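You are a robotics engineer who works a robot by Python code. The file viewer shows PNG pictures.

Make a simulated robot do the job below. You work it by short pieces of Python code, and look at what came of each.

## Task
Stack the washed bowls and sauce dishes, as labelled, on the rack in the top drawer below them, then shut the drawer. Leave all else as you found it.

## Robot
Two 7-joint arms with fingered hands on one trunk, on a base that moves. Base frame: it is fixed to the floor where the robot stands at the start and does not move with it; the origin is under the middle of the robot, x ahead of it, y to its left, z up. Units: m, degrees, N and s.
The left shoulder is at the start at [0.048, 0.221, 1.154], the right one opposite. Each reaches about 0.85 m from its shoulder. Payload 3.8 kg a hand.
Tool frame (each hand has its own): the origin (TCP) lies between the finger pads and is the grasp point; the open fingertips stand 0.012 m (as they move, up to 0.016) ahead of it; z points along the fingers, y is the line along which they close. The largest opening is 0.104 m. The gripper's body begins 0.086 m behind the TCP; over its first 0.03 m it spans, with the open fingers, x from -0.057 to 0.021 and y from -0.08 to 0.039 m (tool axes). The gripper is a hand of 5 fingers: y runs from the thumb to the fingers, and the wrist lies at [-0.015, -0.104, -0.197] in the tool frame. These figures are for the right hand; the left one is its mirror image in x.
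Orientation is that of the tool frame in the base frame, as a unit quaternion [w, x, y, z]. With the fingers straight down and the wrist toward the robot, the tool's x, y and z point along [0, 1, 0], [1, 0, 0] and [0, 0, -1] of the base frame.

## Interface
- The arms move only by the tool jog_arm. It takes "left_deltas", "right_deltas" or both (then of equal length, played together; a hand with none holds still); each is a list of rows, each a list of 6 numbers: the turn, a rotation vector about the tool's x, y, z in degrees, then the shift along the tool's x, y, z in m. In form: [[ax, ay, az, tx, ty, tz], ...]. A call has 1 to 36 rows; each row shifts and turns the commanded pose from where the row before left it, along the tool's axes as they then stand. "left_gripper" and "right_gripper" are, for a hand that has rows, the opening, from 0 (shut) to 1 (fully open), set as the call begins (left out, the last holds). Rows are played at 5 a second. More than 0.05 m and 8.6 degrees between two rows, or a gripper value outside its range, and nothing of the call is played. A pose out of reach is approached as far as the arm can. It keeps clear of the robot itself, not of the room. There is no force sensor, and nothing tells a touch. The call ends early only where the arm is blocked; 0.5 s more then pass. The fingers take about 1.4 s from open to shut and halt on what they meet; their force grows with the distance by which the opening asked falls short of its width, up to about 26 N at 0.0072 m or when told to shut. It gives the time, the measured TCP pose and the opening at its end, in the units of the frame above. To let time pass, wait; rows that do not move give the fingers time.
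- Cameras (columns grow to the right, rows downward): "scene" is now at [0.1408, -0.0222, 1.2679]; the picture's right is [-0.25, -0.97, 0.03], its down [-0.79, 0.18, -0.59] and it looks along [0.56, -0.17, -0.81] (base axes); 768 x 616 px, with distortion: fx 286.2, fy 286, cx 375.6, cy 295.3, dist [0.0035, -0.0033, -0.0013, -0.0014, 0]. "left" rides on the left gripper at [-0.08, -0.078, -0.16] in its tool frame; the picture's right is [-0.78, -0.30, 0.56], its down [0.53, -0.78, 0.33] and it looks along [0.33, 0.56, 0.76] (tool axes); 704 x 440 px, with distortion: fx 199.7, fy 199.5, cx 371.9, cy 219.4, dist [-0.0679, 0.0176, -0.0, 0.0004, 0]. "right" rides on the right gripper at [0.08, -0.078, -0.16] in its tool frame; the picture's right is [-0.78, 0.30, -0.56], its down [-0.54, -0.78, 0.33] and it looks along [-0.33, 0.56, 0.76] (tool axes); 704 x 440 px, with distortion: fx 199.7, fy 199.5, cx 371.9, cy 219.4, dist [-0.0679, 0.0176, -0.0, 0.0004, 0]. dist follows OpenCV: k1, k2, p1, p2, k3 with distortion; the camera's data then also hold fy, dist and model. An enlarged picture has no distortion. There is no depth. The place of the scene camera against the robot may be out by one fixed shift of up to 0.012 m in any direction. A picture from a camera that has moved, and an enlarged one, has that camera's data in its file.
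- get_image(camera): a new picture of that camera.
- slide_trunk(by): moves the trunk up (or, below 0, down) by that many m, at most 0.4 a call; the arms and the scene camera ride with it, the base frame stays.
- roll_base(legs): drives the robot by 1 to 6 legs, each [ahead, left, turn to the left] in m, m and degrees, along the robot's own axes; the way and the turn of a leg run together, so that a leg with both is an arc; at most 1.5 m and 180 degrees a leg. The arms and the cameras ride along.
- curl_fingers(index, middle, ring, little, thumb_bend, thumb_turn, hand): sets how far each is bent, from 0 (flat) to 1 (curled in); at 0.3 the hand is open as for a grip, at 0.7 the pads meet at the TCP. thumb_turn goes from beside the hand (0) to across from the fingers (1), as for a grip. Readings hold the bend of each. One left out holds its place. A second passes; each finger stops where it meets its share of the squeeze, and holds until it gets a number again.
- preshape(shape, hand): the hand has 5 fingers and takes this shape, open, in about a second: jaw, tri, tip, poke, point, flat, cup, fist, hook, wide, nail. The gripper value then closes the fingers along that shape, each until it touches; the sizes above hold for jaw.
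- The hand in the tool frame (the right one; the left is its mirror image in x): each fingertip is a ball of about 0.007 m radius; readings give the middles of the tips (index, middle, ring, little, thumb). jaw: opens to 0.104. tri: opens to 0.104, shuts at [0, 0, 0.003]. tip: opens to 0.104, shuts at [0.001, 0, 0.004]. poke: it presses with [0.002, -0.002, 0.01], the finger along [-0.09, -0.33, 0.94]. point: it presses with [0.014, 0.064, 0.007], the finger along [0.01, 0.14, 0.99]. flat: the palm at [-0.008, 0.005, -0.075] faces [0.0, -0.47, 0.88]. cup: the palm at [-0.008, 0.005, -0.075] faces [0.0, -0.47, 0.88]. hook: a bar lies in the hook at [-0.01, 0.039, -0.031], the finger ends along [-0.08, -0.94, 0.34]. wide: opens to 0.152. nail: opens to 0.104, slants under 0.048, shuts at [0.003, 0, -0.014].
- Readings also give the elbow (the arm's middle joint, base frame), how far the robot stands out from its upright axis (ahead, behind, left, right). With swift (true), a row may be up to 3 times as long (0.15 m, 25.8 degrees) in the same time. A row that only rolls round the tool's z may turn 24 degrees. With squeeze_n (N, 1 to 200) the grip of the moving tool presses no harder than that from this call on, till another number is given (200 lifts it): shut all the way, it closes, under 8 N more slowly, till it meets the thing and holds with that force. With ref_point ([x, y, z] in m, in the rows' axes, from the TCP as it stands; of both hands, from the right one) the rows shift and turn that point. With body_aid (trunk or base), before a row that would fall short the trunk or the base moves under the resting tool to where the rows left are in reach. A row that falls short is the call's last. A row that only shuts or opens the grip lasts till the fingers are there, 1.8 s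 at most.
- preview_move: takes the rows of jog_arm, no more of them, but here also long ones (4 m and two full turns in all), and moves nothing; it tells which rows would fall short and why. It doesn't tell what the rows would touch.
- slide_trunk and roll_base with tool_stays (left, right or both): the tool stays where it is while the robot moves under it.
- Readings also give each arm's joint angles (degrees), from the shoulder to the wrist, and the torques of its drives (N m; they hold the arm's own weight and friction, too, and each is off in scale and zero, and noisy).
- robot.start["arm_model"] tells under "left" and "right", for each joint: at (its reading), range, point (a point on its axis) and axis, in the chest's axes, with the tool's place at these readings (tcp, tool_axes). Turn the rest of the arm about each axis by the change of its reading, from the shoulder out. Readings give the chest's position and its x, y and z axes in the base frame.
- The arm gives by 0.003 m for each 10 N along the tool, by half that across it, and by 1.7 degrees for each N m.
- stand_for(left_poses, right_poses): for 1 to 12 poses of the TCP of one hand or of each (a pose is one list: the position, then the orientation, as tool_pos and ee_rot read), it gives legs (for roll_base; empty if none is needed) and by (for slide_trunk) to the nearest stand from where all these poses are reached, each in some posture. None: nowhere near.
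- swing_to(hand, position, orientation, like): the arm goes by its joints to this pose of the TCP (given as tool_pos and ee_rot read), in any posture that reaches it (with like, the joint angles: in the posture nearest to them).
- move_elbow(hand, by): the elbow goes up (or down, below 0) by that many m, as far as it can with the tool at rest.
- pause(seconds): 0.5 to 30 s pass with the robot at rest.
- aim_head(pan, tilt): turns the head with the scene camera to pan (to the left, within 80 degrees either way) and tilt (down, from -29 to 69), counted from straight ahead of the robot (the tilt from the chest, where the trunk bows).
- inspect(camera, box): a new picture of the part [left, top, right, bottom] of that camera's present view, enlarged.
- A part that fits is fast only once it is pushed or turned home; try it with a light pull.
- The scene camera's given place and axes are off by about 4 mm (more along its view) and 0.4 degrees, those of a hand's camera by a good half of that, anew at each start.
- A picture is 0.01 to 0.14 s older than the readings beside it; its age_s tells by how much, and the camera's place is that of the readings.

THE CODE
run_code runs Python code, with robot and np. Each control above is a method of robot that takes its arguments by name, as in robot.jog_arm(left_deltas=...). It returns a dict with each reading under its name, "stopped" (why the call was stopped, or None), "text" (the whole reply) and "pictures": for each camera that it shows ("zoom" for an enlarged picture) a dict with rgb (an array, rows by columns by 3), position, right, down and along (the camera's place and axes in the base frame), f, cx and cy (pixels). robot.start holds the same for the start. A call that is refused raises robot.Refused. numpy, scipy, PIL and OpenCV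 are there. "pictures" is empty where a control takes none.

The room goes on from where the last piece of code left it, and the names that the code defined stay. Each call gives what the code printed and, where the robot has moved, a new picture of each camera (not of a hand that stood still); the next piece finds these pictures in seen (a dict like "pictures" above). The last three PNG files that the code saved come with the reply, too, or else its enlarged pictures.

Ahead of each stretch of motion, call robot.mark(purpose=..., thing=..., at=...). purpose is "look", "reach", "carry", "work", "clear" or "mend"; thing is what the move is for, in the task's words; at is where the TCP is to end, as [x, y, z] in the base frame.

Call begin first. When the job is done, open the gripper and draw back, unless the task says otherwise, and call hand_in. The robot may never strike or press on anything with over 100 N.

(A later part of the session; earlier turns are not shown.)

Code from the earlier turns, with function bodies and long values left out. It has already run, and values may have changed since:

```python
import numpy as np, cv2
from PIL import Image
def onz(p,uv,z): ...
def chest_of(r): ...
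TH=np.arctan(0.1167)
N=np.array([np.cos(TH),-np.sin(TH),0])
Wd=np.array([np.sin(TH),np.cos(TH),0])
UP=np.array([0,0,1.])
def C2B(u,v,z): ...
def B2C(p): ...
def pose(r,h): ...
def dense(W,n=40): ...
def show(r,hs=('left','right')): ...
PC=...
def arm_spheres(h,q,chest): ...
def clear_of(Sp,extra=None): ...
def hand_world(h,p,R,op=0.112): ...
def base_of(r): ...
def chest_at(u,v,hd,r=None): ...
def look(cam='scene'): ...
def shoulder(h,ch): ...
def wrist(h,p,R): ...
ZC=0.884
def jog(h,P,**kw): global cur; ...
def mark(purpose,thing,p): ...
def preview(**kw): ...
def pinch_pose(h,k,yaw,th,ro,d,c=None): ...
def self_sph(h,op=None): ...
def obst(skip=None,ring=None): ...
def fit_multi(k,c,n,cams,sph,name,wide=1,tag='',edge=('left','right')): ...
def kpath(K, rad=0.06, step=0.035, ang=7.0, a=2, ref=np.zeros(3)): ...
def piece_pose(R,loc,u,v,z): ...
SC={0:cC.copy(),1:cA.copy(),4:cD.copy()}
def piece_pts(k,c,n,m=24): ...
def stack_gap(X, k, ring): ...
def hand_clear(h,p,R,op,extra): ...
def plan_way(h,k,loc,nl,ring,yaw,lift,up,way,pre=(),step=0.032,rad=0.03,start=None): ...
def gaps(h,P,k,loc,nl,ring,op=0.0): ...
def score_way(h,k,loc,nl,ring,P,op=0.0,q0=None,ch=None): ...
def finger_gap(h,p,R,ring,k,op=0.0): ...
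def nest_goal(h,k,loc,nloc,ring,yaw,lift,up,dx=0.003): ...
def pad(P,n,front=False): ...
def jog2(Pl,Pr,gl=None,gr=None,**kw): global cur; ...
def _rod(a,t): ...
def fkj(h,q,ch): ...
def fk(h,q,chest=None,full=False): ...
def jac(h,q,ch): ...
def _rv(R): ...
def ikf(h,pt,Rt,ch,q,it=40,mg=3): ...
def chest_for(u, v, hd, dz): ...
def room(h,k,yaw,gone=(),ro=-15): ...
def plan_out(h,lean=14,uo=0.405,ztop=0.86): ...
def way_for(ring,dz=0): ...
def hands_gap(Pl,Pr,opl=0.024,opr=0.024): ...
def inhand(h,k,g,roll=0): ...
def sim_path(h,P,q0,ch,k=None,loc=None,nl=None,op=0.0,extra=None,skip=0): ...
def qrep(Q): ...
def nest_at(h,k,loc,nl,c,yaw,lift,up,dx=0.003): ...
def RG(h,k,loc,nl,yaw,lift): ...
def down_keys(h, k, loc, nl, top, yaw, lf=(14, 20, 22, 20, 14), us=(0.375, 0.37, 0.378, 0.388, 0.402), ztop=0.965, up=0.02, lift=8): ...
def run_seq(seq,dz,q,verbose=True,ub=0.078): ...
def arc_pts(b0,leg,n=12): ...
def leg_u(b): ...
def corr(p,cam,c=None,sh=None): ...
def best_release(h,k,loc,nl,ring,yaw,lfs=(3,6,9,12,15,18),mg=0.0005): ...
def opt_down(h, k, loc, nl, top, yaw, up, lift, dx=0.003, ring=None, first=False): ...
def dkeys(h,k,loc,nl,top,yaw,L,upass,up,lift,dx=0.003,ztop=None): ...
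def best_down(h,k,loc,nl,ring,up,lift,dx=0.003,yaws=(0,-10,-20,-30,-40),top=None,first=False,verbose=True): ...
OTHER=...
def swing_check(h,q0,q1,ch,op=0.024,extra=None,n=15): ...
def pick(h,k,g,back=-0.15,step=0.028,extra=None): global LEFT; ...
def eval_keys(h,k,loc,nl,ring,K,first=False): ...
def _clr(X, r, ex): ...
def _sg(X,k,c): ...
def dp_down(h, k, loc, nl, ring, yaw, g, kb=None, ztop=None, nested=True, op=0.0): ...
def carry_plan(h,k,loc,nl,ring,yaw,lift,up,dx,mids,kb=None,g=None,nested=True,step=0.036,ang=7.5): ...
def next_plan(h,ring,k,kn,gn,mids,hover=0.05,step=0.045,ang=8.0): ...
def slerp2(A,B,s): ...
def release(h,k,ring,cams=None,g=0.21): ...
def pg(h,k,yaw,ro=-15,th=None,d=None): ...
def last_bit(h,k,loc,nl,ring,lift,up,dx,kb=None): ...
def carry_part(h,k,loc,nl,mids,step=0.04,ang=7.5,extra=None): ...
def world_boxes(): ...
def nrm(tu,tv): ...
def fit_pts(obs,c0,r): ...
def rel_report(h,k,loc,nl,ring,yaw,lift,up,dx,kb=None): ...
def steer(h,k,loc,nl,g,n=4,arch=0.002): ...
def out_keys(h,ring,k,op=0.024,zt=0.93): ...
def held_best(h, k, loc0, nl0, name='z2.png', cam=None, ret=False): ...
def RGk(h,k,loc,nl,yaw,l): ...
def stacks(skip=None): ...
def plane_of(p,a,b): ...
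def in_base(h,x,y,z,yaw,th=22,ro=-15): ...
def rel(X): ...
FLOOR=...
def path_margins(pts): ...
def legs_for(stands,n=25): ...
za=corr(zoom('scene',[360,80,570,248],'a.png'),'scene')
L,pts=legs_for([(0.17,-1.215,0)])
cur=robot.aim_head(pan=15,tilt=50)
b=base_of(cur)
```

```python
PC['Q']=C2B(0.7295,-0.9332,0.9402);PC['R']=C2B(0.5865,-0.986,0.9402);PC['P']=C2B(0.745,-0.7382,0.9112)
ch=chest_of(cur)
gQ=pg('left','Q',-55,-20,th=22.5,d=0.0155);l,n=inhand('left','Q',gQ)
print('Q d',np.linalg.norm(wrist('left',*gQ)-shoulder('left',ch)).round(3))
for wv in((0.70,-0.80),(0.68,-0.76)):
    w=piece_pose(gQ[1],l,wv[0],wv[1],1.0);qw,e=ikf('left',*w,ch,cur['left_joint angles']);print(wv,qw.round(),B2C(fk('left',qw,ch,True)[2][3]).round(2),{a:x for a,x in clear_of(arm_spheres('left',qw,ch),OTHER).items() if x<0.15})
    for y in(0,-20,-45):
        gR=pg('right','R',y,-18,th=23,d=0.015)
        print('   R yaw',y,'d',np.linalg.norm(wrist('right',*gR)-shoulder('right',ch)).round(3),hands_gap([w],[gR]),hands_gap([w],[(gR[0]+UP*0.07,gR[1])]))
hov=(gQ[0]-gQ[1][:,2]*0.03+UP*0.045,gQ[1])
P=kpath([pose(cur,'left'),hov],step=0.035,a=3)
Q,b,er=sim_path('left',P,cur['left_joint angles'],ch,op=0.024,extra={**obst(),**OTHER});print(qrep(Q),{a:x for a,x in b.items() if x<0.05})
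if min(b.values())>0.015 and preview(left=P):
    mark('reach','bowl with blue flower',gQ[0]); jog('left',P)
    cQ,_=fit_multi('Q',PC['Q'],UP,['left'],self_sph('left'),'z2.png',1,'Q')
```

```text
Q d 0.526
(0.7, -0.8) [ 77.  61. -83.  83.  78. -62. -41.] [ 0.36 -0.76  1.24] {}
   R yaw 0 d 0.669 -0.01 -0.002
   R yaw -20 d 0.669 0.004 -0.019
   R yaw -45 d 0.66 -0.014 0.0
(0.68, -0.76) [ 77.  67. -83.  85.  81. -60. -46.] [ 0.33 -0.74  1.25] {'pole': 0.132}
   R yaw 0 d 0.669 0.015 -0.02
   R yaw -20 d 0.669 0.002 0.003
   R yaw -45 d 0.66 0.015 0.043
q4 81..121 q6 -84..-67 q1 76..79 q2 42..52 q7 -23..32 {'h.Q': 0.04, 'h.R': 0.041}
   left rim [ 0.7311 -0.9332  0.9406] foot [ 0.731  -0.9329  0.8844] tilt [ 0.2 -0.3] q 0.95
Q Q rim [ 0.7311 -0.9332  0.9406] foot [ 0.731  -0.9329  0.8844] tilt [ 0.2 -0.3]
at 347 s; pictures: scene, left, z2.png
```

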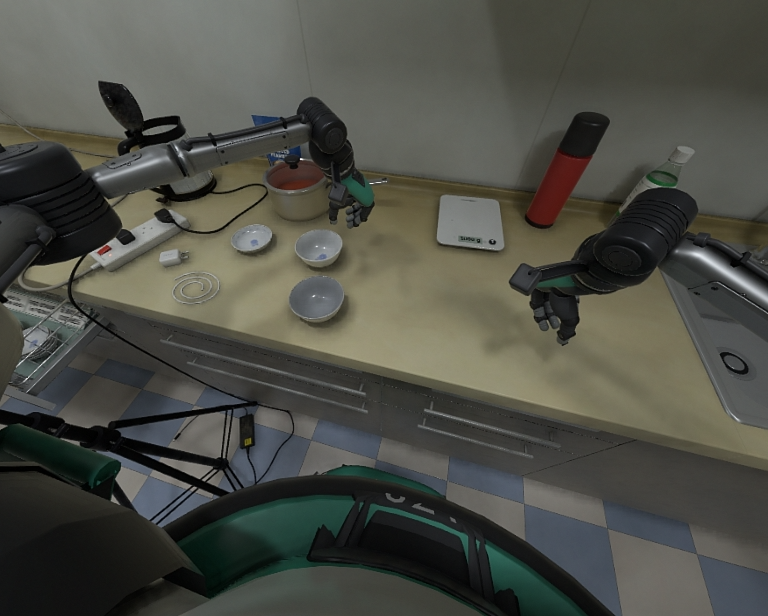

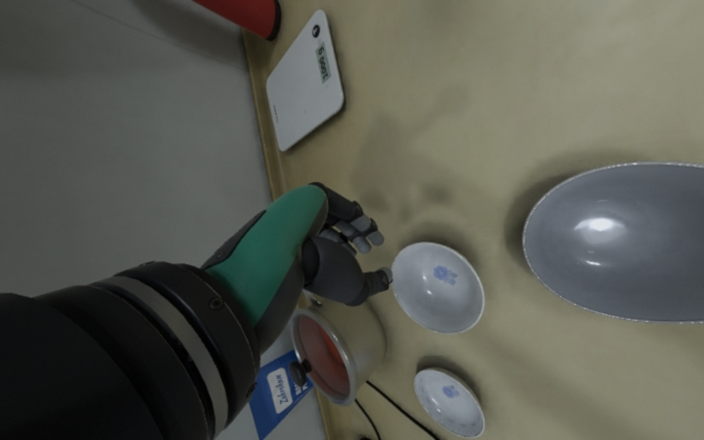

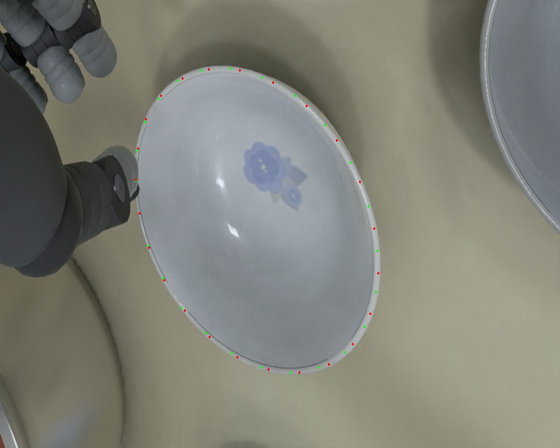

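```python
PC['Q']=C2B(0.7306,-0.9332,0.9403)
gQ=pg('left','Q',-55,-20,th=22.5,d=0.0155);l,n=inhand('left','Q',gQ)
def arms_gap(Pl,Ql,Pr,Qr,ch):
    m=9
    for a,qa,b,qb in zip(Pl,Ql,Pr,Qr):
        A=np.r_[hand_world('left',*a,0.0),arm_spheres('left',qa,ch)[8:]];B=np.r_[hand_world('right',*b,0.024),arm_spheres('right',qb,ch)[8:]]
        m=min(m,(np.linalg.norm(A[:,None,:3]-B[None,:,:3],axis=2)-A[:,3:4]-B[None,:,3]).min())
    return round(float(m),3)
for y,ro in((120,-18),(135,-18),(135,-22),(150,-18)):
    gR=pg('right','R',y,ro,th=23,d=0.015);hv=(gR[0]-gR[1][:,2]*0.03+UP*0.04,gR[1])
    Pr=kpath([pose(cur,'right'),(C2B(0.52,-1.12,1.01),slerp2(pose(cur,'right')[1],gR[1],0.75)),hv,gR],step=0.04)
    Qr,b,er=sim_path('right',Pr,cur['right_joint angles'],ch,op=0.024,extra={**obst('Q'),**OTHER});b.pop('h.R')
    s=''
    for wv in((0.73,-0.93),(0.71,-0.85),(0.70,-0.80)):
        w=piece_pose(gQ[1],l,wv[0],wv[1],1.0);qw,e=ikf('left',*w,ch,cur['left_joint angles']);D=dense(Pr,2)
        s+=' %.3f'%arms_gap([w]*len(D),[qw]*len(D),D,Qr,ch)
    print(y,ro,len(Pr),'d',np.linalg.norm(wrist('right',*gR)-shoulder('right',ch)).round(3),qrep(Qr),round(er,4),{a:x for a,x in b.items() if x<0.03},s)
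```

```text
120 -18 20 d 0.582 q4 54..122 q6 -97..-68 q1 51..67 q2 -19..51 q7 -50..30 0.0534 {'h.counter': 0.022}  0.004 0.020 0.033
135 -18 22 d 0.571 q4 58..123 q6 -97..-70 q1 51..67 q2 -19..51 q7 -69..30 0.0002 {'h.counter': 0.022}  0.025 0.025 0.049
135 -22 22 d 0.559 q4 63..124 q6 -97..-67 q1 51..67 q2 -16..51 q7 -68..30 0.0002 {'h.counter': 0.022}  0.031 0.038 0.058
150 -18 24 d 0.564 q4 61..123 q6 -97..-72 q1 51..67 q2 -16..51 q7 -84..30 0.0002 {'h.counter': 0.022}  0.017 0.032 0.065
at 347 s; pictures: none, as the robot has not moved
```

```python
locQ,nlQ=pick('left','Q',gQ,back=0,extra=OTHER)
ch=chest_of(cur)
gR=pg('right','R',140,-20,th=23,d=0.015);hv=(gR[0]-gR[1][:,2]*0.03+UP*0.04,gR[1])
Pr=kpath([pose(cur,'right'),(C2B(0.53,-1.12,1.005),slerp2(pose(cur,'right')[1],gR[1],0.75)),hv],step=0.04,ang=8,a=3)
Pl=kpath([pose(cur,'left'),piece_pose(RG('left','Q',locQ,nlQ,-55,2),locQ,0.72,-0.88,1.0),piece_pose(RG('left','Q',locQ,nlQ,-50,2),locQ,0.70,-0.78,1.005)],step=0.02,a=3,ref=locQ)
n_=max(len(Pl),len(Pr));Pl=pad(Pl,n_);Pr=pad(Pr,n_)
Ql,bl,el=sim_path('left',Pl,cur['left_joint angles'],ch,'Q',locQ,nlQ,extra={**obst(),**OTHER});Qr,br,er=sim_path('right',Pr,cur['right_joint angles'],ch,op=0.024,extra={**obst(),**OTHER})
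print(n_,{a:x for a,x in {**bl,**br}.items() if x<0.05},qrep(Qr),el,er,arms_gap(dense(Pl,2),Ql,dense(Pr,2),Qr,ch))
print(preview(left=Pl,right=Pr))
```

```text
7 q4 76..81 q6 -68..-59 q1 73..79 q2 41..42 q7 -25..-23 {'h.counter': 0.022}
open 0.0207 dz [-0.0256 -0.0199 -0.0124  0.0016 -0.009 ] r [0.0624 0.0648 0.0729 0.0834 0.0291]
err [-0.0007  0.002  -0.0011]
open 0.0 dz [-0.0204 -0.0141 -0.0047  0.0102 -0.0131] r [0.0494 0.0539 0.0585 0.0692 0.0401]
nominal [-0.0015 -0.0492  0.0056]
  q 0.97 at pinch: height 0.0018 radial 0.0034 [-0.0062 -0.0503  0.01  ] tilt [-4.   0.9] rim [ 0.7262 -0.9318  0.9723]
  q 0.95 at pinch: height 0.0019 radial 0.0035 [-0.0062 -0.0503  0.0101] tilt [-4.1  0.8] rim [ 0.7262 -0.9317  0.9722]
  q 0.95 at pinch: height 0.0021 radial 0.0035 [-0.0062 -0.0502  0.0102] tilt [-4.   0.8] rim [ 0.7262 -0.9317  0.9722]
20 {'h.R': 0.034, 'p.counter': 0.031, 'p.P': 0.035, 'p.R': 0.048} q4 71..123 q6 -97..-76 q1 51..68 q2 -15..51 q7 -67..30 0.0001441839532407371 0.00018479461817060225 0.082
True
at 351 s; pictures: scene, left, z2.png
```

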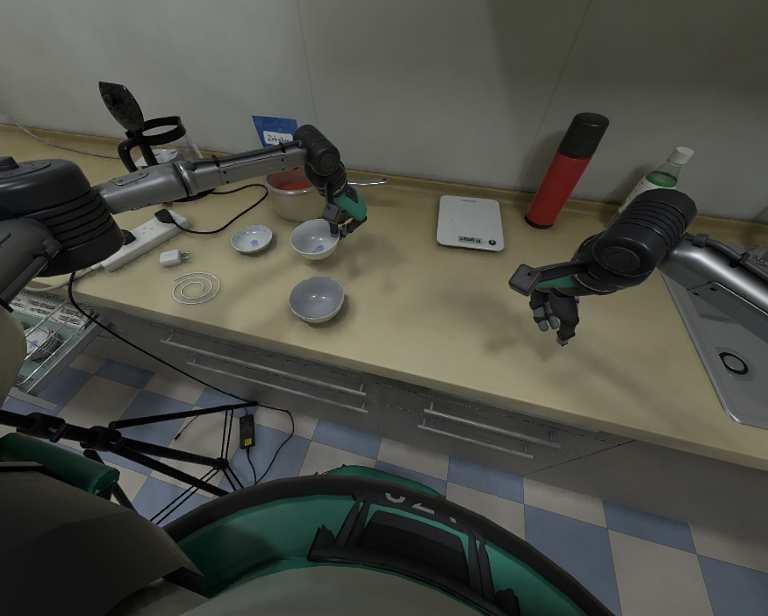

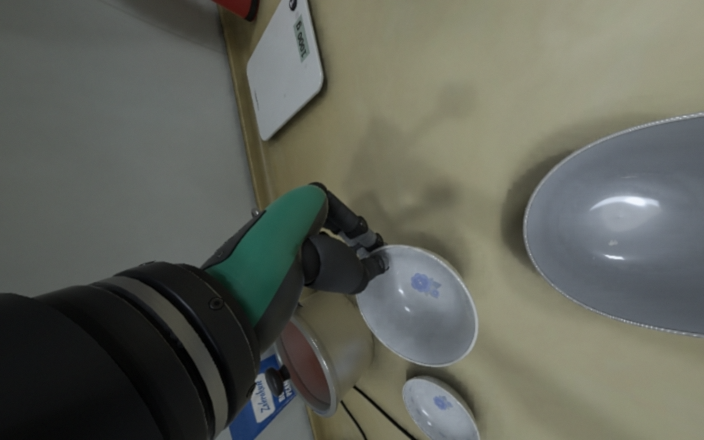

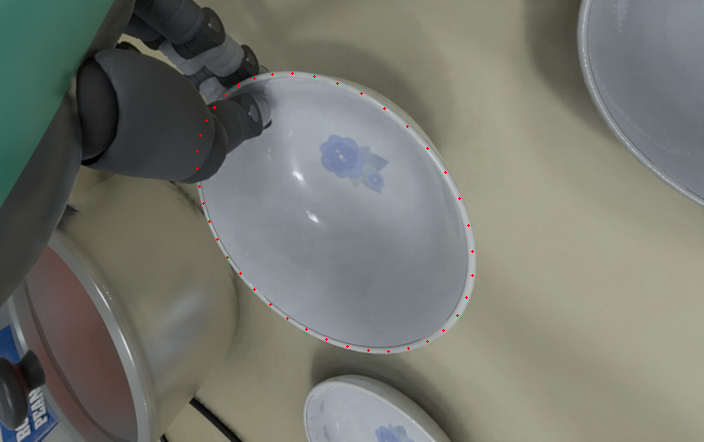

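```python
mark('reach','grey bowl',gR[0]); jog2(Pl,Pr); show(cur)
print(B2C(PC['R']));cR,_=fit_multi('R',PC['R'],UP,['right'],self_sph('right'),'z1.png',1,'R')
```

```text
t 355.3 stopped None base [0.0316, -1.2268, -6.9] chest [0.0102, -1.2254, 1.2818] [0.9923, -0.1196, -0.0306] trunk [-0.352, 0.104]
left uvz [ 0.7332 -0.8206  0.9957] [-0.232, 0.943, 0.222, 0.088] open 0.0 q [76.4, 58.7, -78.7, 76.7, 79.8, -66.7, -43.7] tq [15.67, 2.11, 8.36, 0.53, -0.05, 0.36, 0.01] elbow [0.2769, -0.7974, 1.2387]
right uvz [ 0.5317 -0.9545  0.9952] [0.228, -0.387, 0.885, -0.121] open 0.0195 q [75.5, -15.1, -85.8, 70.9, 76.0, -71.0, -65.8] tq [13.07, -3.22, 8.57, 2.38, 0.06, 0.3, 0.06] elbow [0.299, -1.3752, 1.2045]
[ 0.5865 -0.986   0.9402]
   right rim [ 0.5836 -0.986   0.9392] foot [ 0.5837 -0.9861  0.883 ] tilt [-0.1  0.1] q 0.96
R R rim [ 0.5836 -0.986   0.9392] foot [ 0.5837 -0.9861  0.883 ] tilt [-0.1  0.1]
at 355 s; pictures: scene, right, left, z1.png
```

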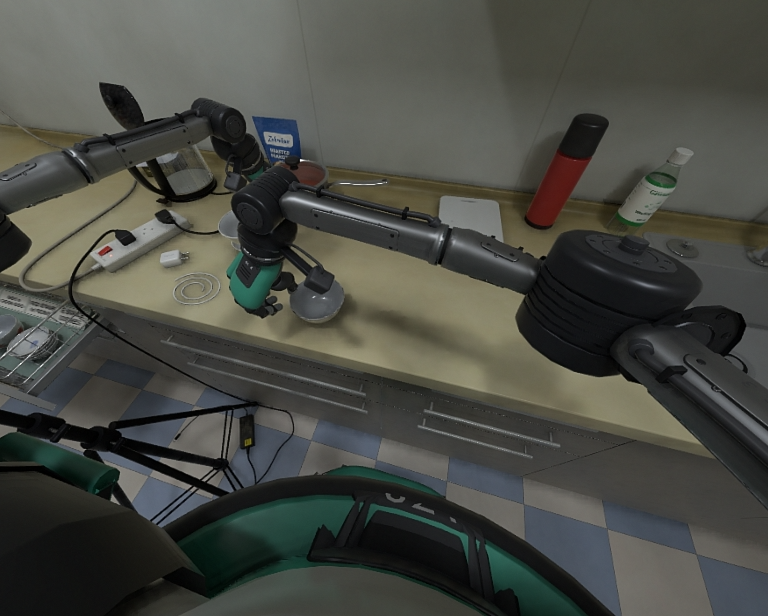

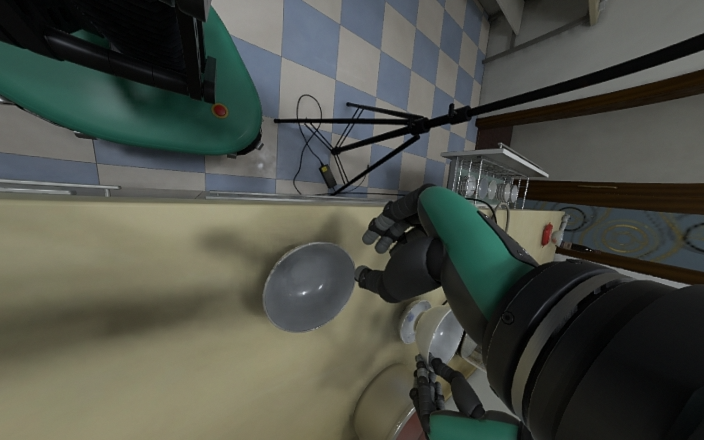

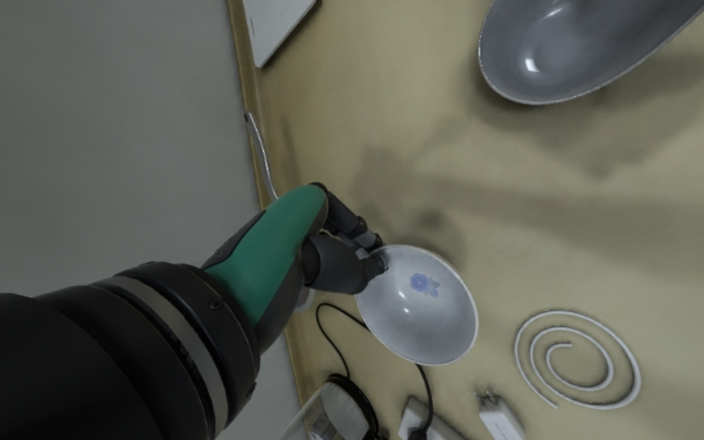

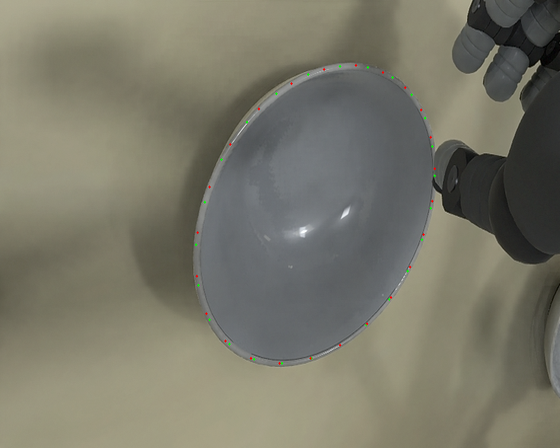

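```python
PC['R']=C2B(0.5842,-0.986,0.94)
gR=pg('right','R',140,-20,th=23,d=0.015)
locR,nlR=pick('right','R',gR,back=0,extra=OTHER)
ch=chest_of(cur);b=base_of(cur);ub,vb=B2C(np.r_[b[:2],0])[:2]
Pr=kpath([pose(cur,'right'),piece_pose(RG('right','R',locR,nlR,95,2),locR,0.58,-1.12,0.995),piece_pose(RG('right','R',locR,nlR,25,4),locR,ub+0.37,vb-0.22,0.995)],step=0.035,ang=7,a=3,ref=locR)
Pl=kpath([pose(cur,'left'),piece_pose(RG('left','Q',locQ,nlQ,-50,4),locQ,ub+0.37,vb+0.19,0.995)],step=0.025,a=3,ref=locQ)
n_=max(len(Pl),len(Pr));Pl=pad(Pl,n_,front=True);Pr=pad(Pr,n_)
Ql,bl,el=sim_path('left',Pl,cur['left_joint angles'],ch,'Q',locQ,nlQ,extra={**obst(),**OTHER});Qr,br,er=sim_path('right',Pr,cur['right_joint angles'],ch,'R',locR,nlR,extra={**obst(),**OTHER})
print(n_,{a:x for a,x in {**bl,**br}.items() if x<0.08},qrep(Ql),qrep(Qr),el,er,arms_gap(dense(Pl,2),Ql,dense(Pr,2),Qr,ch),B2C(fk('left',Ql[-1],ch,True)[2][3]))
print(preview(left=Pl,right=Pr))
```

```text
7 q4 62..70 q6 -70..-64 q1 69..75 q2 -16..-15 q7 -71..-65 {'h.counter': 0.022}
open 0.0195 dz [-0.0248 -0.0185 -0.0099  0.004  -0.0069] r [0.0637 0.0656 0.075  0.0855 0.0303]
err [ 0.0006 -0.      0.0001]
open 0.0 dz [-0.0215 -0.0154 -0.0032  0.0098 -0.0131] r [0.0516 0.0542 0.0578 0.0702 0.0417]
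nominal [ 0.0022 -0.0501  0.008 ]
  q 0.92 at pinch: height 0.0002 radial -0.0007 [ 0.0092 -0.048   0.0077] tilt [-0.8 -4.7] rim [ 0.5783 -0.9898  0.9723]
  q 0.87 at pinch: height -0.0003 radial -0.0008 [ 0.0089 -0.0481  0.0073] tilt [-0.3 -4.4] rim [ 0.5784 -0.9896  0.9727]
  q 0.86 at pinch: height -0.0003 radial -0.0008 [ 0.0092 -0.0481  0.0073] tilt [-0.6 -4.6] rim [ 0.5782 -0.9898  0.9726]
20 {'h.counter': 0.063, 'p.counter': 0.03} q4 76..123 q6 -76..-66 q1 73..76 q2 54..62 q7 -43..8 q4 66..120 q6 -80..-67 q1 70..75 q2 -15..57 q7 -70..22 0.0001991017252852084 0.0001880645648268178 0.083 [ 0.3781 -0.7749  1.2221]
True
at 360 s; pictures: scene, right, z2.png
```

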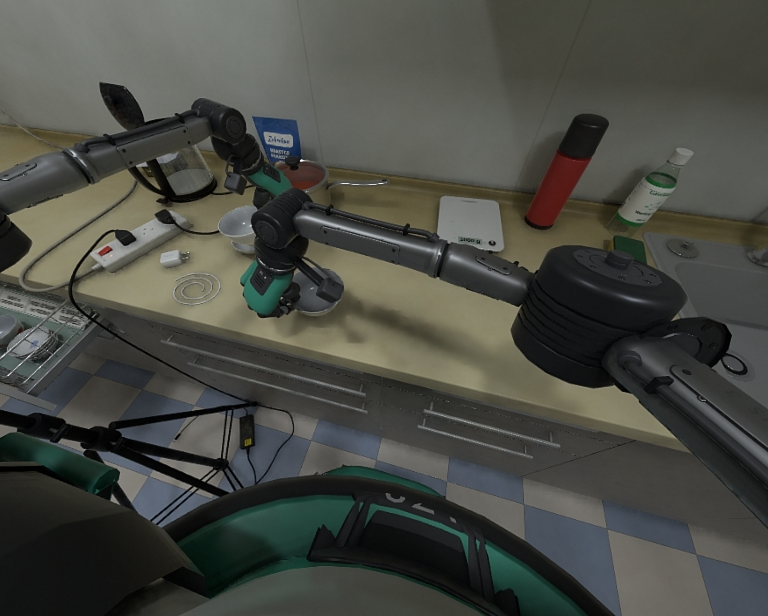

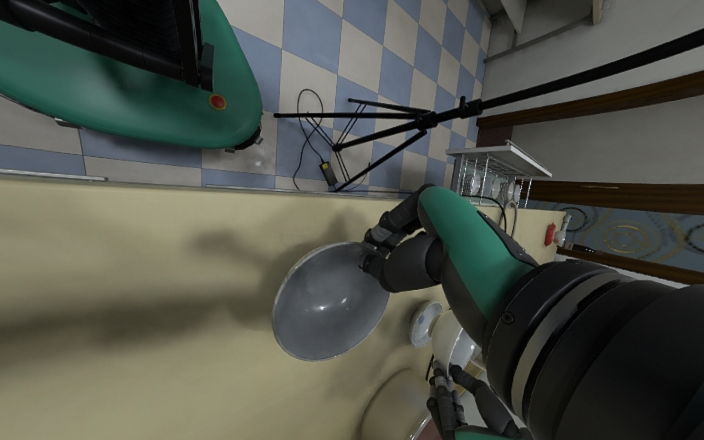

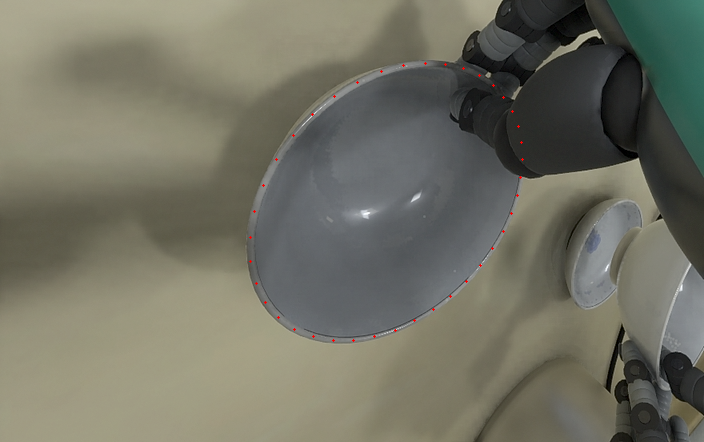

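```python
mark('carry','bowl with blue flower and grey bowl',SC[0]+N*0.03-Wd*0.04+UP*0.015); jog2(Pl,Pr); show(cur); print(cur['stands out'])
lq,nq=held_best('left','Q',locQ,nlQ,'z1.png'); lr,nr=held_best('right','R',locR,nlR,'z2.png')
L,pts=legs_for([(-0.325,-1.205,0),(-0.345,0.05,0)]);print(np.round(L,3),path_margins(pts))
```

```text
t 364.0 stopped None base [0.0316, -1.2268, -6.9] chest [0.0104, -1.224, 1.2842] [0.9924, -0.1196, -0.029] trunk [-0.352, 0.104]
left uvz [ 0.5754 -1.0629  0.9836] [-0.219, 0.945, 0.225, 0.094] open 0.0 q [73.0, 54.5, -84.7, 123.1, 57.4, -76.0, 9.4] tq [12.72, 1.21, 7.9, 1.27, -0.29, 0.23, -0.05] elbow [0.289, -0.8155, 1.2228]
right uvz [ 0.5885 -1.4158  0.9893] [0.023, 0.491, 0.839, -0.231] open 0.0 q [70.3, 57.7, -80.0, 120.1, 56.3, -80.8, 22.1] tq [12.28, 1.19, 8.86, 1.65, -0.5, -0.09, -0.07] elbow [0.1622, -1.6957, 1.2219]
[0.483, 0.354, 0.505, 0.52]
  q 0.93 at pinch: height -0.0017 radial 0.0006 [-0.0053 -0.0514  0.0095] tilt [-1.7  4.1] rim [ 0.5427 -1.0228  0.9928]
  q 0.92 at pinch: height -0.0014 radial 0.0007 [-0.0052 -0.0514  0.0097] tilt [-1.7  3.9] rim [ 0.5427 -1.0227  0.9926]
  q 0.91 at pinch: height -0.0017 radial 0.0006 [-0.0053 -0.0514  0.0095] tilt [-1.7  4.1] rim [ 0.5427 -1.0228  0.9928]
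  q 0.92 at pinch: height 0.0008 radial 0.0007 [ 0.0079 -0.0478  0.0108] tilt [-5.3 -1.9] rim [ 0.5448 -1.4386  0.995 ]
  q 0.91 at pinch: height 0.0009 radial 0.0007 [ 0.0079 -0.0478  0.0109] tilt [-5.3 -1.8] rim [ 0.5448 -1.4387  0.995 ]
  q 0.90 at pinch: height 0.0008 radial 0.0007 [ 0.0079 -0.0478  0.0108] tilt [-5.3 -1.9] rim [ 0.5448 -1.4386  0.995 ]
[[-0.499  0.009  0.244]
 [-0.02   1.255  0.   ]] {'footA': 0.064, 'footB': 0.079, 'loop': 0.08, 'loop2': 0.149, 'plug': 0.397, 't1leg': 0.076, 't1leg2': 0.08, 't2leg': 0.193, 'bar': np.float64(0.454)}
at 364 s; pictures: scene, right, left, z1.png, z2.png
```

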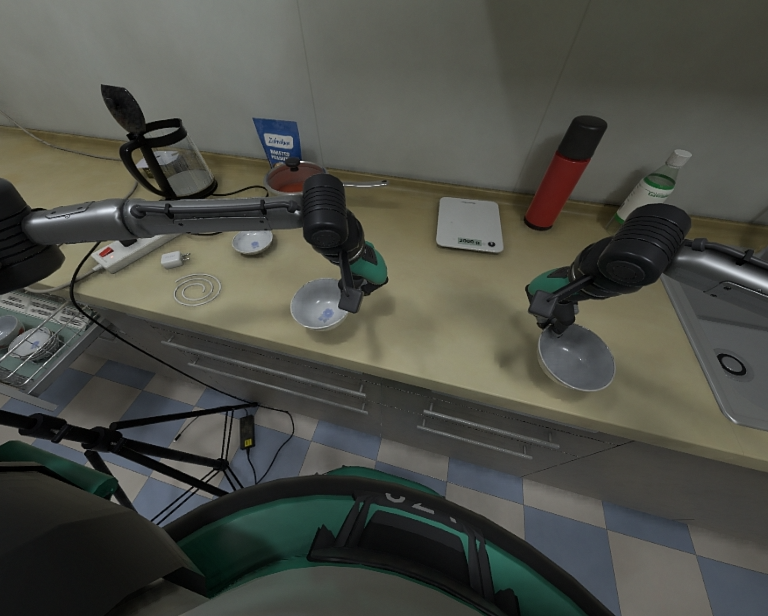

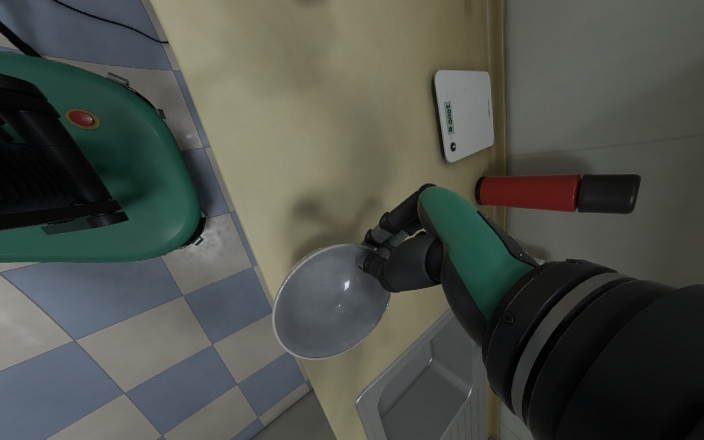

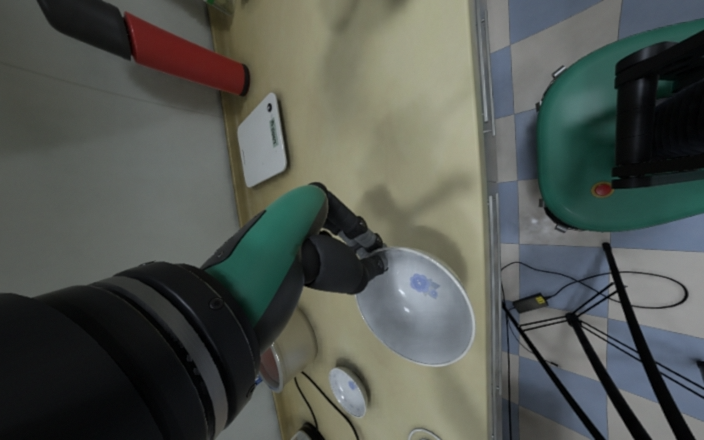

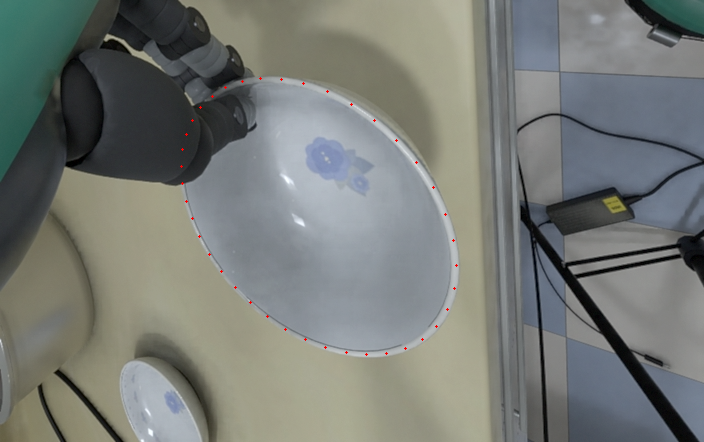

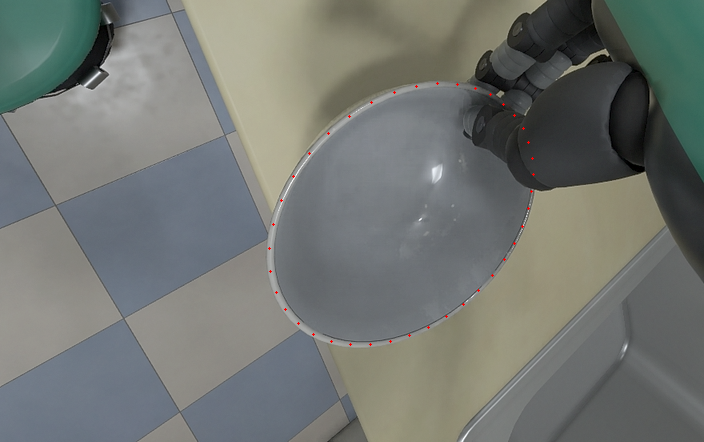

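```python
locQ,nlQ,locR,nlR=lq,nq,lr,nr
cur=robot.roll_base(legs=L); show(cur);b=base_of(cur);print(B2C(np.r_[b[:2],0]),b[2]+np.degrees(TH))
lq,nq=held_best('left','Q',locQ,nlQ,'z1.png'); lr,nr=held_best('right','R',locR,nlR,'z2.png')
for vb in(0.30,0.34,0.38):
    ch2=chest_at(0.065,vb,0)
    gq=nest_goal('left','Q',lq,nq,0,-55,2,0.027,0.001);gr=nest_goal('right','R',lr,nr,2,22,2,0.027,0.001);gM=pinch_pose('left','M',-70,21,-18,0.013)
    print(vb,[np.linalg.norm(wrist(h,*g)-shoulder(h,ch2)).round(3) for h,g in(('left',gq),('right',gr),('left',gM))])
```

```text
t 373.8 stopped None base [-0.3474, 0.0857, -6.4] chest [-0.3667, 0.0895, 1.2856] [0.9934, -0.1107, -0.0293] trunk [-0.355, 0.102]
left uvz [0.0461 0.2017 0.9847] [-0.219, 0.944, 0.229, 0.093] open 0.0 q [73.0, 54.5, -84.6, 123.1, 57.4, -76.0, 9.4] tq [12.84, 0.33, 7.62, 1.37, -0.37, 0.17, 0.0] elbow [-0.0955, 0.5006, 1.2228]
right uvz [ 0.0628 -0.1506  0.9881] [0.025, 0.486, 0.842, -0.232] open 0.0 q [70.3, 57.6, -80.0, 120.0, 56.3, -80.8, 22.0] tq [12.03, 2.07, 9.17, 1.71, -0.4, -0.02, -0.04] elbow [-0.2097, -0.3837, 1.2202]
[-0.355   0.0449  0.    ] 0.25630925186031117
  q 0.82 at pinch: height 0.0013 radial 0.0002 [-0.0029 -0.0512  0.0113] tilt [-1.6  3.8] rim [0.0152 0.2434 0.9929]
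  q 0.81 at pinch: height 0.0011 radial 0.0002 [-0.0029 -0.0512  0.0112] tilt [-1.6  3.9] rim [0.0152 0.2433 0.993 ]
  q 0.81 at pinch: height 0.0009 radial 0.0001 [-0.0029 -0.0513  0.011 ] tilt [-1.6  4. ] rim [0.0151 0.2432 0.9932]
  q 0.70 at pinch: height -0.0029 radial 0.0006 [ 0.0065 -0.0494  0.0096] tilt [-5.1 -4. ] rim [ 0.0191 -0.1753  0.9959]
  q 0.70 at pinch: height -0.0029 radial 0.0006 [ 0.0065 -0.0494  0.0096] tilt [-5.1 -4. ] rim [ 0.0192 -0.1753  0.9959]
  q 0.69 at pinch: height -0.0029 radial 0.0006 [ 0.0065 -0.0494  0.0097] tilt [-5. -4.] rim [ 0.0191 -0.1754  0.9959]
0.3 [np.float64(0.494), np.float64(0.54), np.float64(0.59)]
0.34 [np.float64(0.509), np.float64(0.531), np.float64(0.581)]
0.38 [np.float64(0.525), np.float64(0.525), np.float64(0.575)]
at 374 s; pictures: scene, right, left, z1.png, z2.png
```

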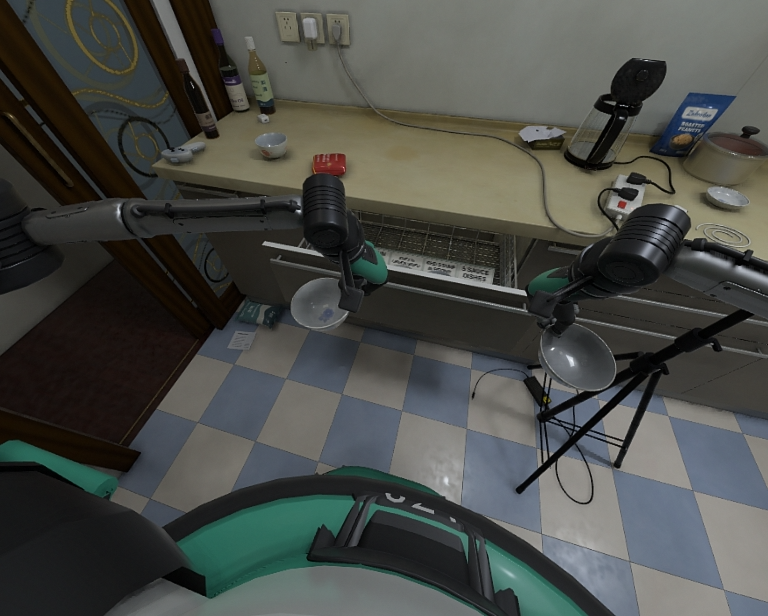

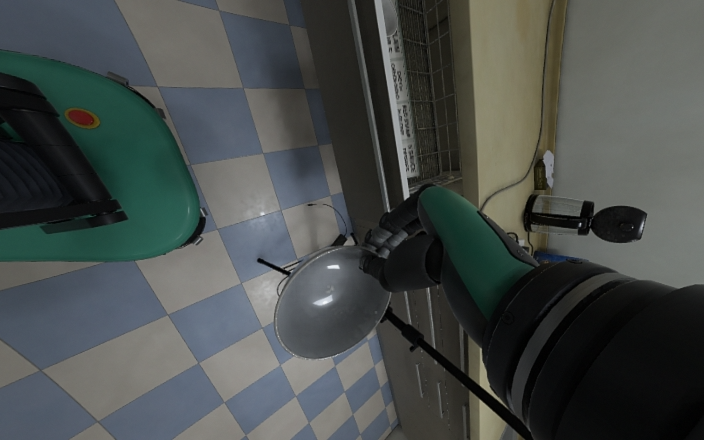

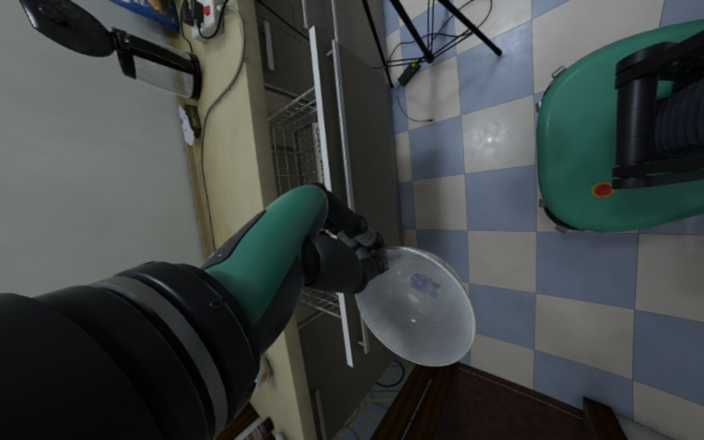

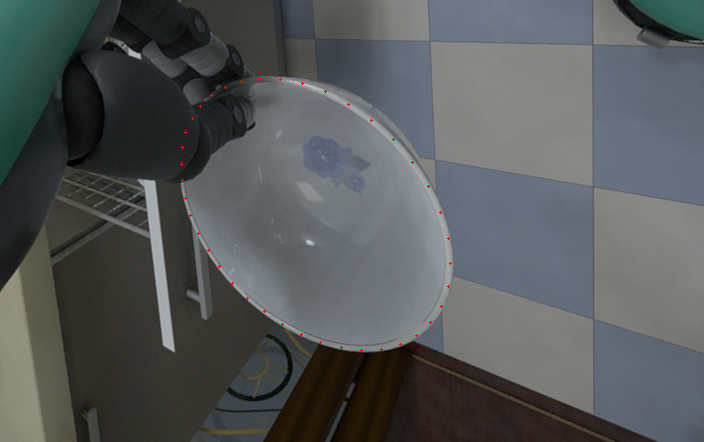

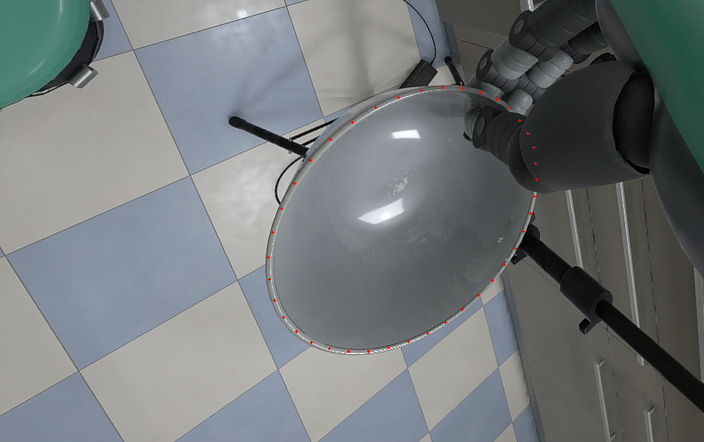

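```python
L,pts=legs_for([(0.06,0.30,0)]);print(np.round(L,3),path_margins(pts))
cur=robot.roll_base(legs=L)
cur=robot.aim_head(pan=0,tilt=52)
show(cur);b=base_of(cur);print(B2C(np.r_[b[:2],0]),b[2]+np.degrees(TH))
lq,nq=held_best('left','Q',locQ,nlQ,'z1.png'); lr,nr=held_best('right','R',locR,nlR,'z2.png')
for k,r in(('J',0),('L',1),('K',2),('B',3)):
    print(k,B2C(SC[r]))
    try: fit_multi(k,SC[r],nrm(-3.7,4.8) if r==1 else UP,['scene'],np.r_[self_sph('left'),self_sph('right')],'z3.png',1,k)
    except Exception as e: print(e)
```

```text
[[ 0.416  0.254 -0.256]] {'footA': 0.257, 'footB': 0.716, 'loop': 0.497, 'loop2': 0.561, 'plug': 0.267, 't1leg': 0.889, 't1leg2': 1.099, 't2leg': 0.257, 'bar': np.float64(0.055)}
t 379.0 stopped None base [0.0947, 0.2881, -6.9] chest [0.0786, 0.2934, 1.2847] [0.9926, -0.1181, -0.029] trunk [-0.355, 0.101]
left uvz [0.4664 0.4529 0.9847] [-0.219, 0.945, 0.225, 0.094] open 0.0 q [73.1, 54.5, -84.6, 123.1, 57.4, -76.0, 9.4] tq [12.84, 0.85, 7.74, 1.38, -0.39, 0.16, 0.02] elbow [0.3534, 0.7085, 1.2224]
right uvz [0.4799 0.102  0.9893] [0.024, 0.489, 0.841, -0.232] open 0.0 q [70.3, 57.7, -80.0, 120.0, 56.3, -80.8, 22.0] tq [12.06, 1.79, 8.96, 1.76, -0.43, -0.01, -0.04] elbow [0.2347, -0.1803, 1.22]
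[0.0607 0.2971 0.    ] -0.24369074813968883
  q 0.95 at pinch: height 0.0005 radial -0.0001 [-0.0036 -0.051   0.0106] tilt [-2.1  3.9] rim [0.4354 0.494  0.9933]
  q 0.95 at pinch: height 0.0005 radial -0.0002 [-0.0036 -0.051   0.0105] tilt [-2.   3.9] rim [0.4353 0.494  0.9933]
  q 0.94 at pinch: height 0.0006 radial -0.0001 [-0.0036 -0.051   0.0106] tilt [-2.   3.9] rim [0.4353 0.494  0.9933]
  q 0.70 at pinch: height -0.0012 radial 0.0019 [ 0.0058 -0.0492  0.0132] tilt [-5.1 -6.3] rim [0.4362 0.0756 0.994 ]
  q 0.64 at pinch: height -0.0007 radial 0.0020 [ 0.0056 -0.0489  0.014 ] tilt [-5.6 -6. ] rim [0.4364 0.0753 0.9933]
  q 0.64 at pinch: height -0.0008 radial 0.0019 [ 0.0057 -0.0489  0.0139] tilt [-5.5 -6.1] rim [0.4364 0.0754 0.9933]
J [0.4167 0.4204 0.7008]
   scene rim [0.4161 0.4209 0.7033] foot [0.4181 0.4211 0.6471] tilt [-2.1 -0.2] q 0.92
J J rim [0.4161 0.4209 0.7033] foot [0.4181 0.4211 0.6471] tilt [-2.1 -0.2]
L [0.4157 0.29   0.7003]
   scene rim [0.4155 0.2908 0.7014] foot [0.419  0.2864 0.6454] tilt [-3.6  4.5] q 0.97
L L rim [0.4155 0.2908 0.7014] foot [0.419  0.2864 0.6454] tilt [-3.6  4.5]
K [0.4133 0.1667 0.6604]
   scene rim [0.4133 0.1677 0.6601] foot [0.4135 0.1671 0.6039] tilt [-0.2  0.6] q 0.98
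K K rim [0.4133 0.1677 0.6601] foot [0.4135 0.1671 0.6039] tilt [-0.2  0.6]
B [0.4133 0.0366 0.6655]
   scene rim [0.4127 0.0373 0.6663] foot [0.412  0.0369 0.6053] tilt [0.6 0.3] q 1.0
B B rim [0.4127 0.0373 0.6663] foot [0.412  0.0369 0.6053] tilt [0.6 0.3]
at 379 s; pictures: scene, right, left, z1.png, z2.png, z3.png
```

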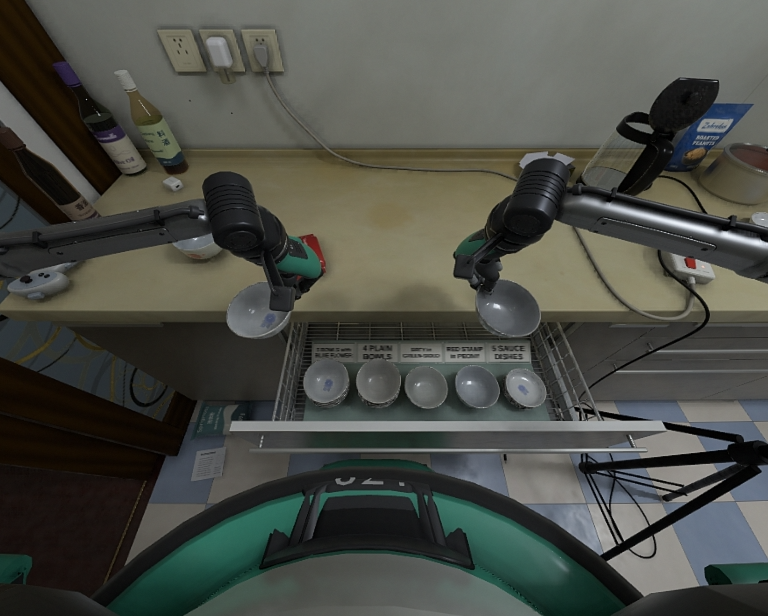

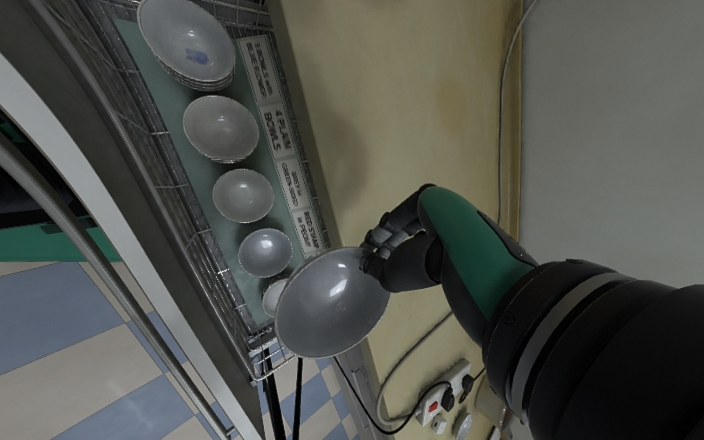

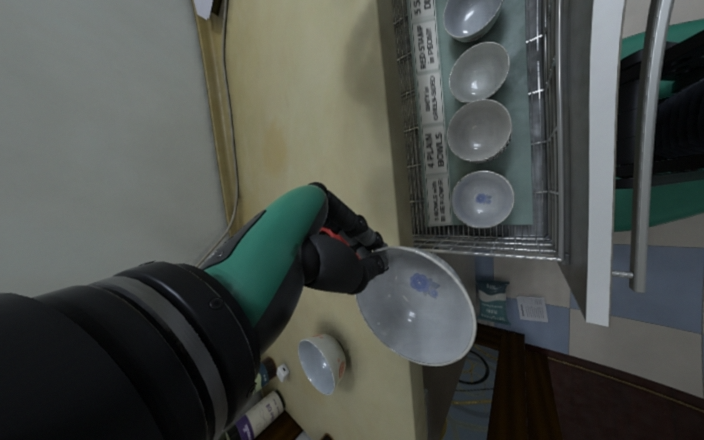

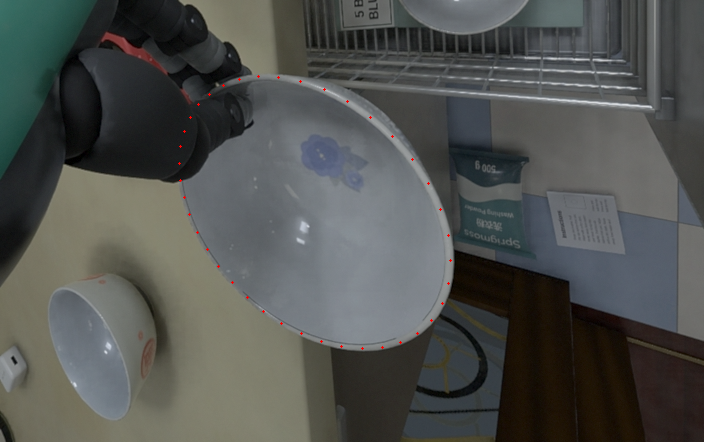

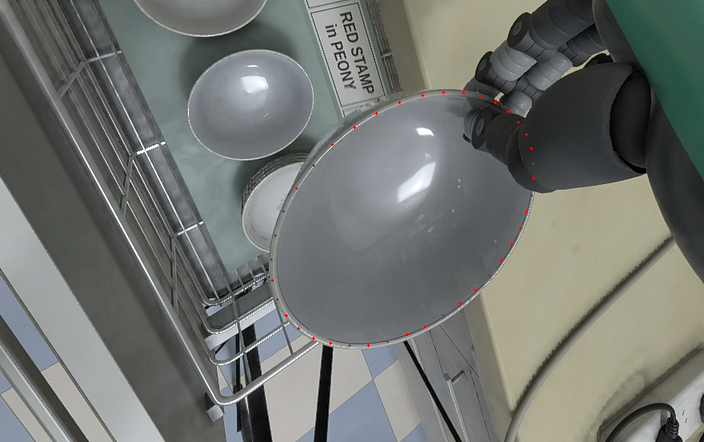

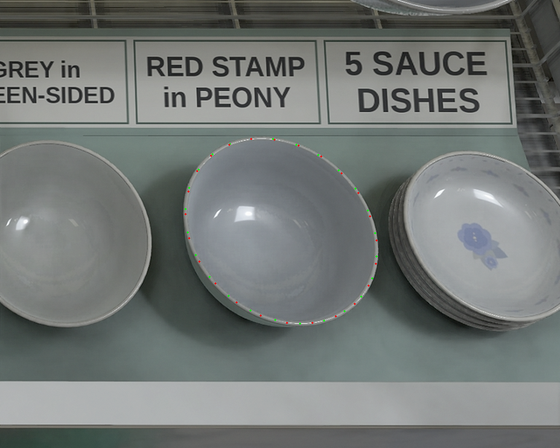

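```python
import inspect as _ins
Image.fromarray(look('scene')['rgb']).save('s.png')
```

```text
at 379 s; pictures: s.png
```

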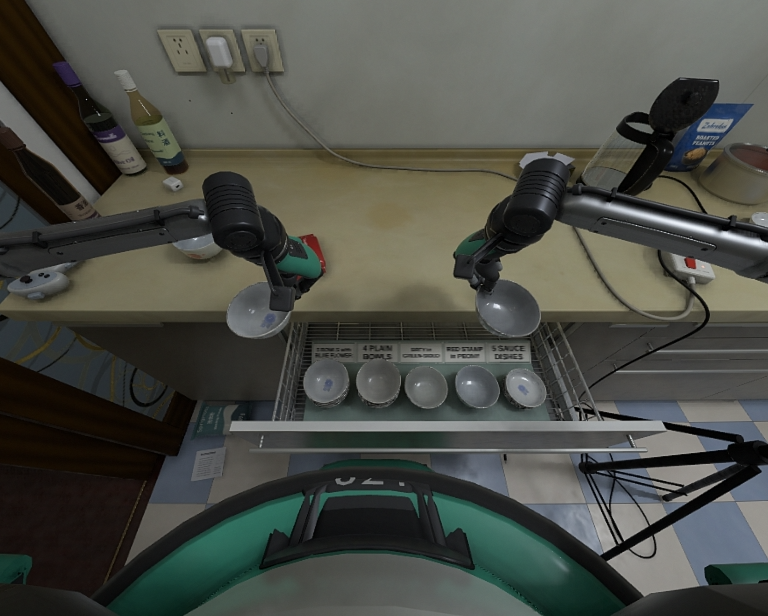

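```python
lq,nq=held_best('left','Q',lq,nq,'z2.png')
for yaw in(-50,-55,-60,-65):
    rel_report('left','Q',lq,nq,0,yaw,2,0.027,0.0005)
best_release('left','Q',lq,nq,0,-55,lfs=(0,2,4,6))
for yaw in(-55,-60):
    g=nest_goal('left','Q',lq,nq,0,yaw,2,0.035,0.0005)
    print(yaw)
    P,g,m,er=carry_plan('left','Q',lq,nq,0,yaw,2,0.035,0.0005,[],g=g)
```

```text
q 0.95 at pinch: height 0.0001 radial -0.0000 [-0.0035 -0.051   0.0106] tilt [-2.   3.9] rim [0.4354 0.494  0.9932]
  q 0.94 at pinch: height -0.0001 radial -0.0001 [-0.0036 -0.051   0.0105] tilt [-2.  4.] rim [0.4354 0.494  0.9934]
  q 0.94 at pinch: height -0.0001 radial -0.0000 [-0.0036 -0.051   0.0105] tilt [-2.  4.] rim [0.4354 0.494  0.9934]
-50 2 0.027 0.0005 gap 0.0073 fgap 0.0002 foot off 0.0015 {'counter': 0.008, 's2': 0.013}
-55 2 0.027 0.0005 gap 0.0073 fgap 0.0003 foot off 0.0015 {'counter': 0.013, 's2': 0.008}
-60 2 0.027 0.0005 gap 0.0073 fgap 0.0002 foot off 0.0015 {'face': 0.024, 'counter': 0.018, 's2': 0.003}
-65 2 0.027 0.0005 gap 0.0073 fgap 0.0001 foot off 0.0015 {'face': 0.019, 'counter': 0.024, 's2': -0.001}
lift 0 up,dx,gap,fgap (0.0255, 0.007, 0.0005, 0.0014)
lift 2 up,dx,gap,fgap (0.024, 0.007, 0.0007, 0.0014)
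lift 4 up,dx,gap,fgap (0.022, 0.007, 0.0006, 0.0011)
lift 6 up,dx,gap,fgap (0.0205, 0.007, 0.0009, 0.0011)
-55
13 rows q4 87..128 q6 -77..-55 q1 52..72 q2 27..54 q7 9..27 e 0.0001 {'h.counter': 0.009, 'h.s2': 0.017, 'p.s2': 0.029} [  53.   28. -101.   88.   31.  -56.   20.]
  gaps [0.0429, 0.0134, 0.0084, 0.0087, 0.0109] 0.0081
-60
13 rows q4 88..128 q6 -77..-54 q1 52..72 q2 28..54 q7 9..20 e 0.0002 {'h.counter': 0.014, 'h.s2': 0.013} [  53.   28. -102.   89.   31.  -54.   16.]
  gaps [0.0486, 0.0175, 0.0102, 0.0083, 0.0109] 0.0081
at 379 s; pictures: z2.png
```

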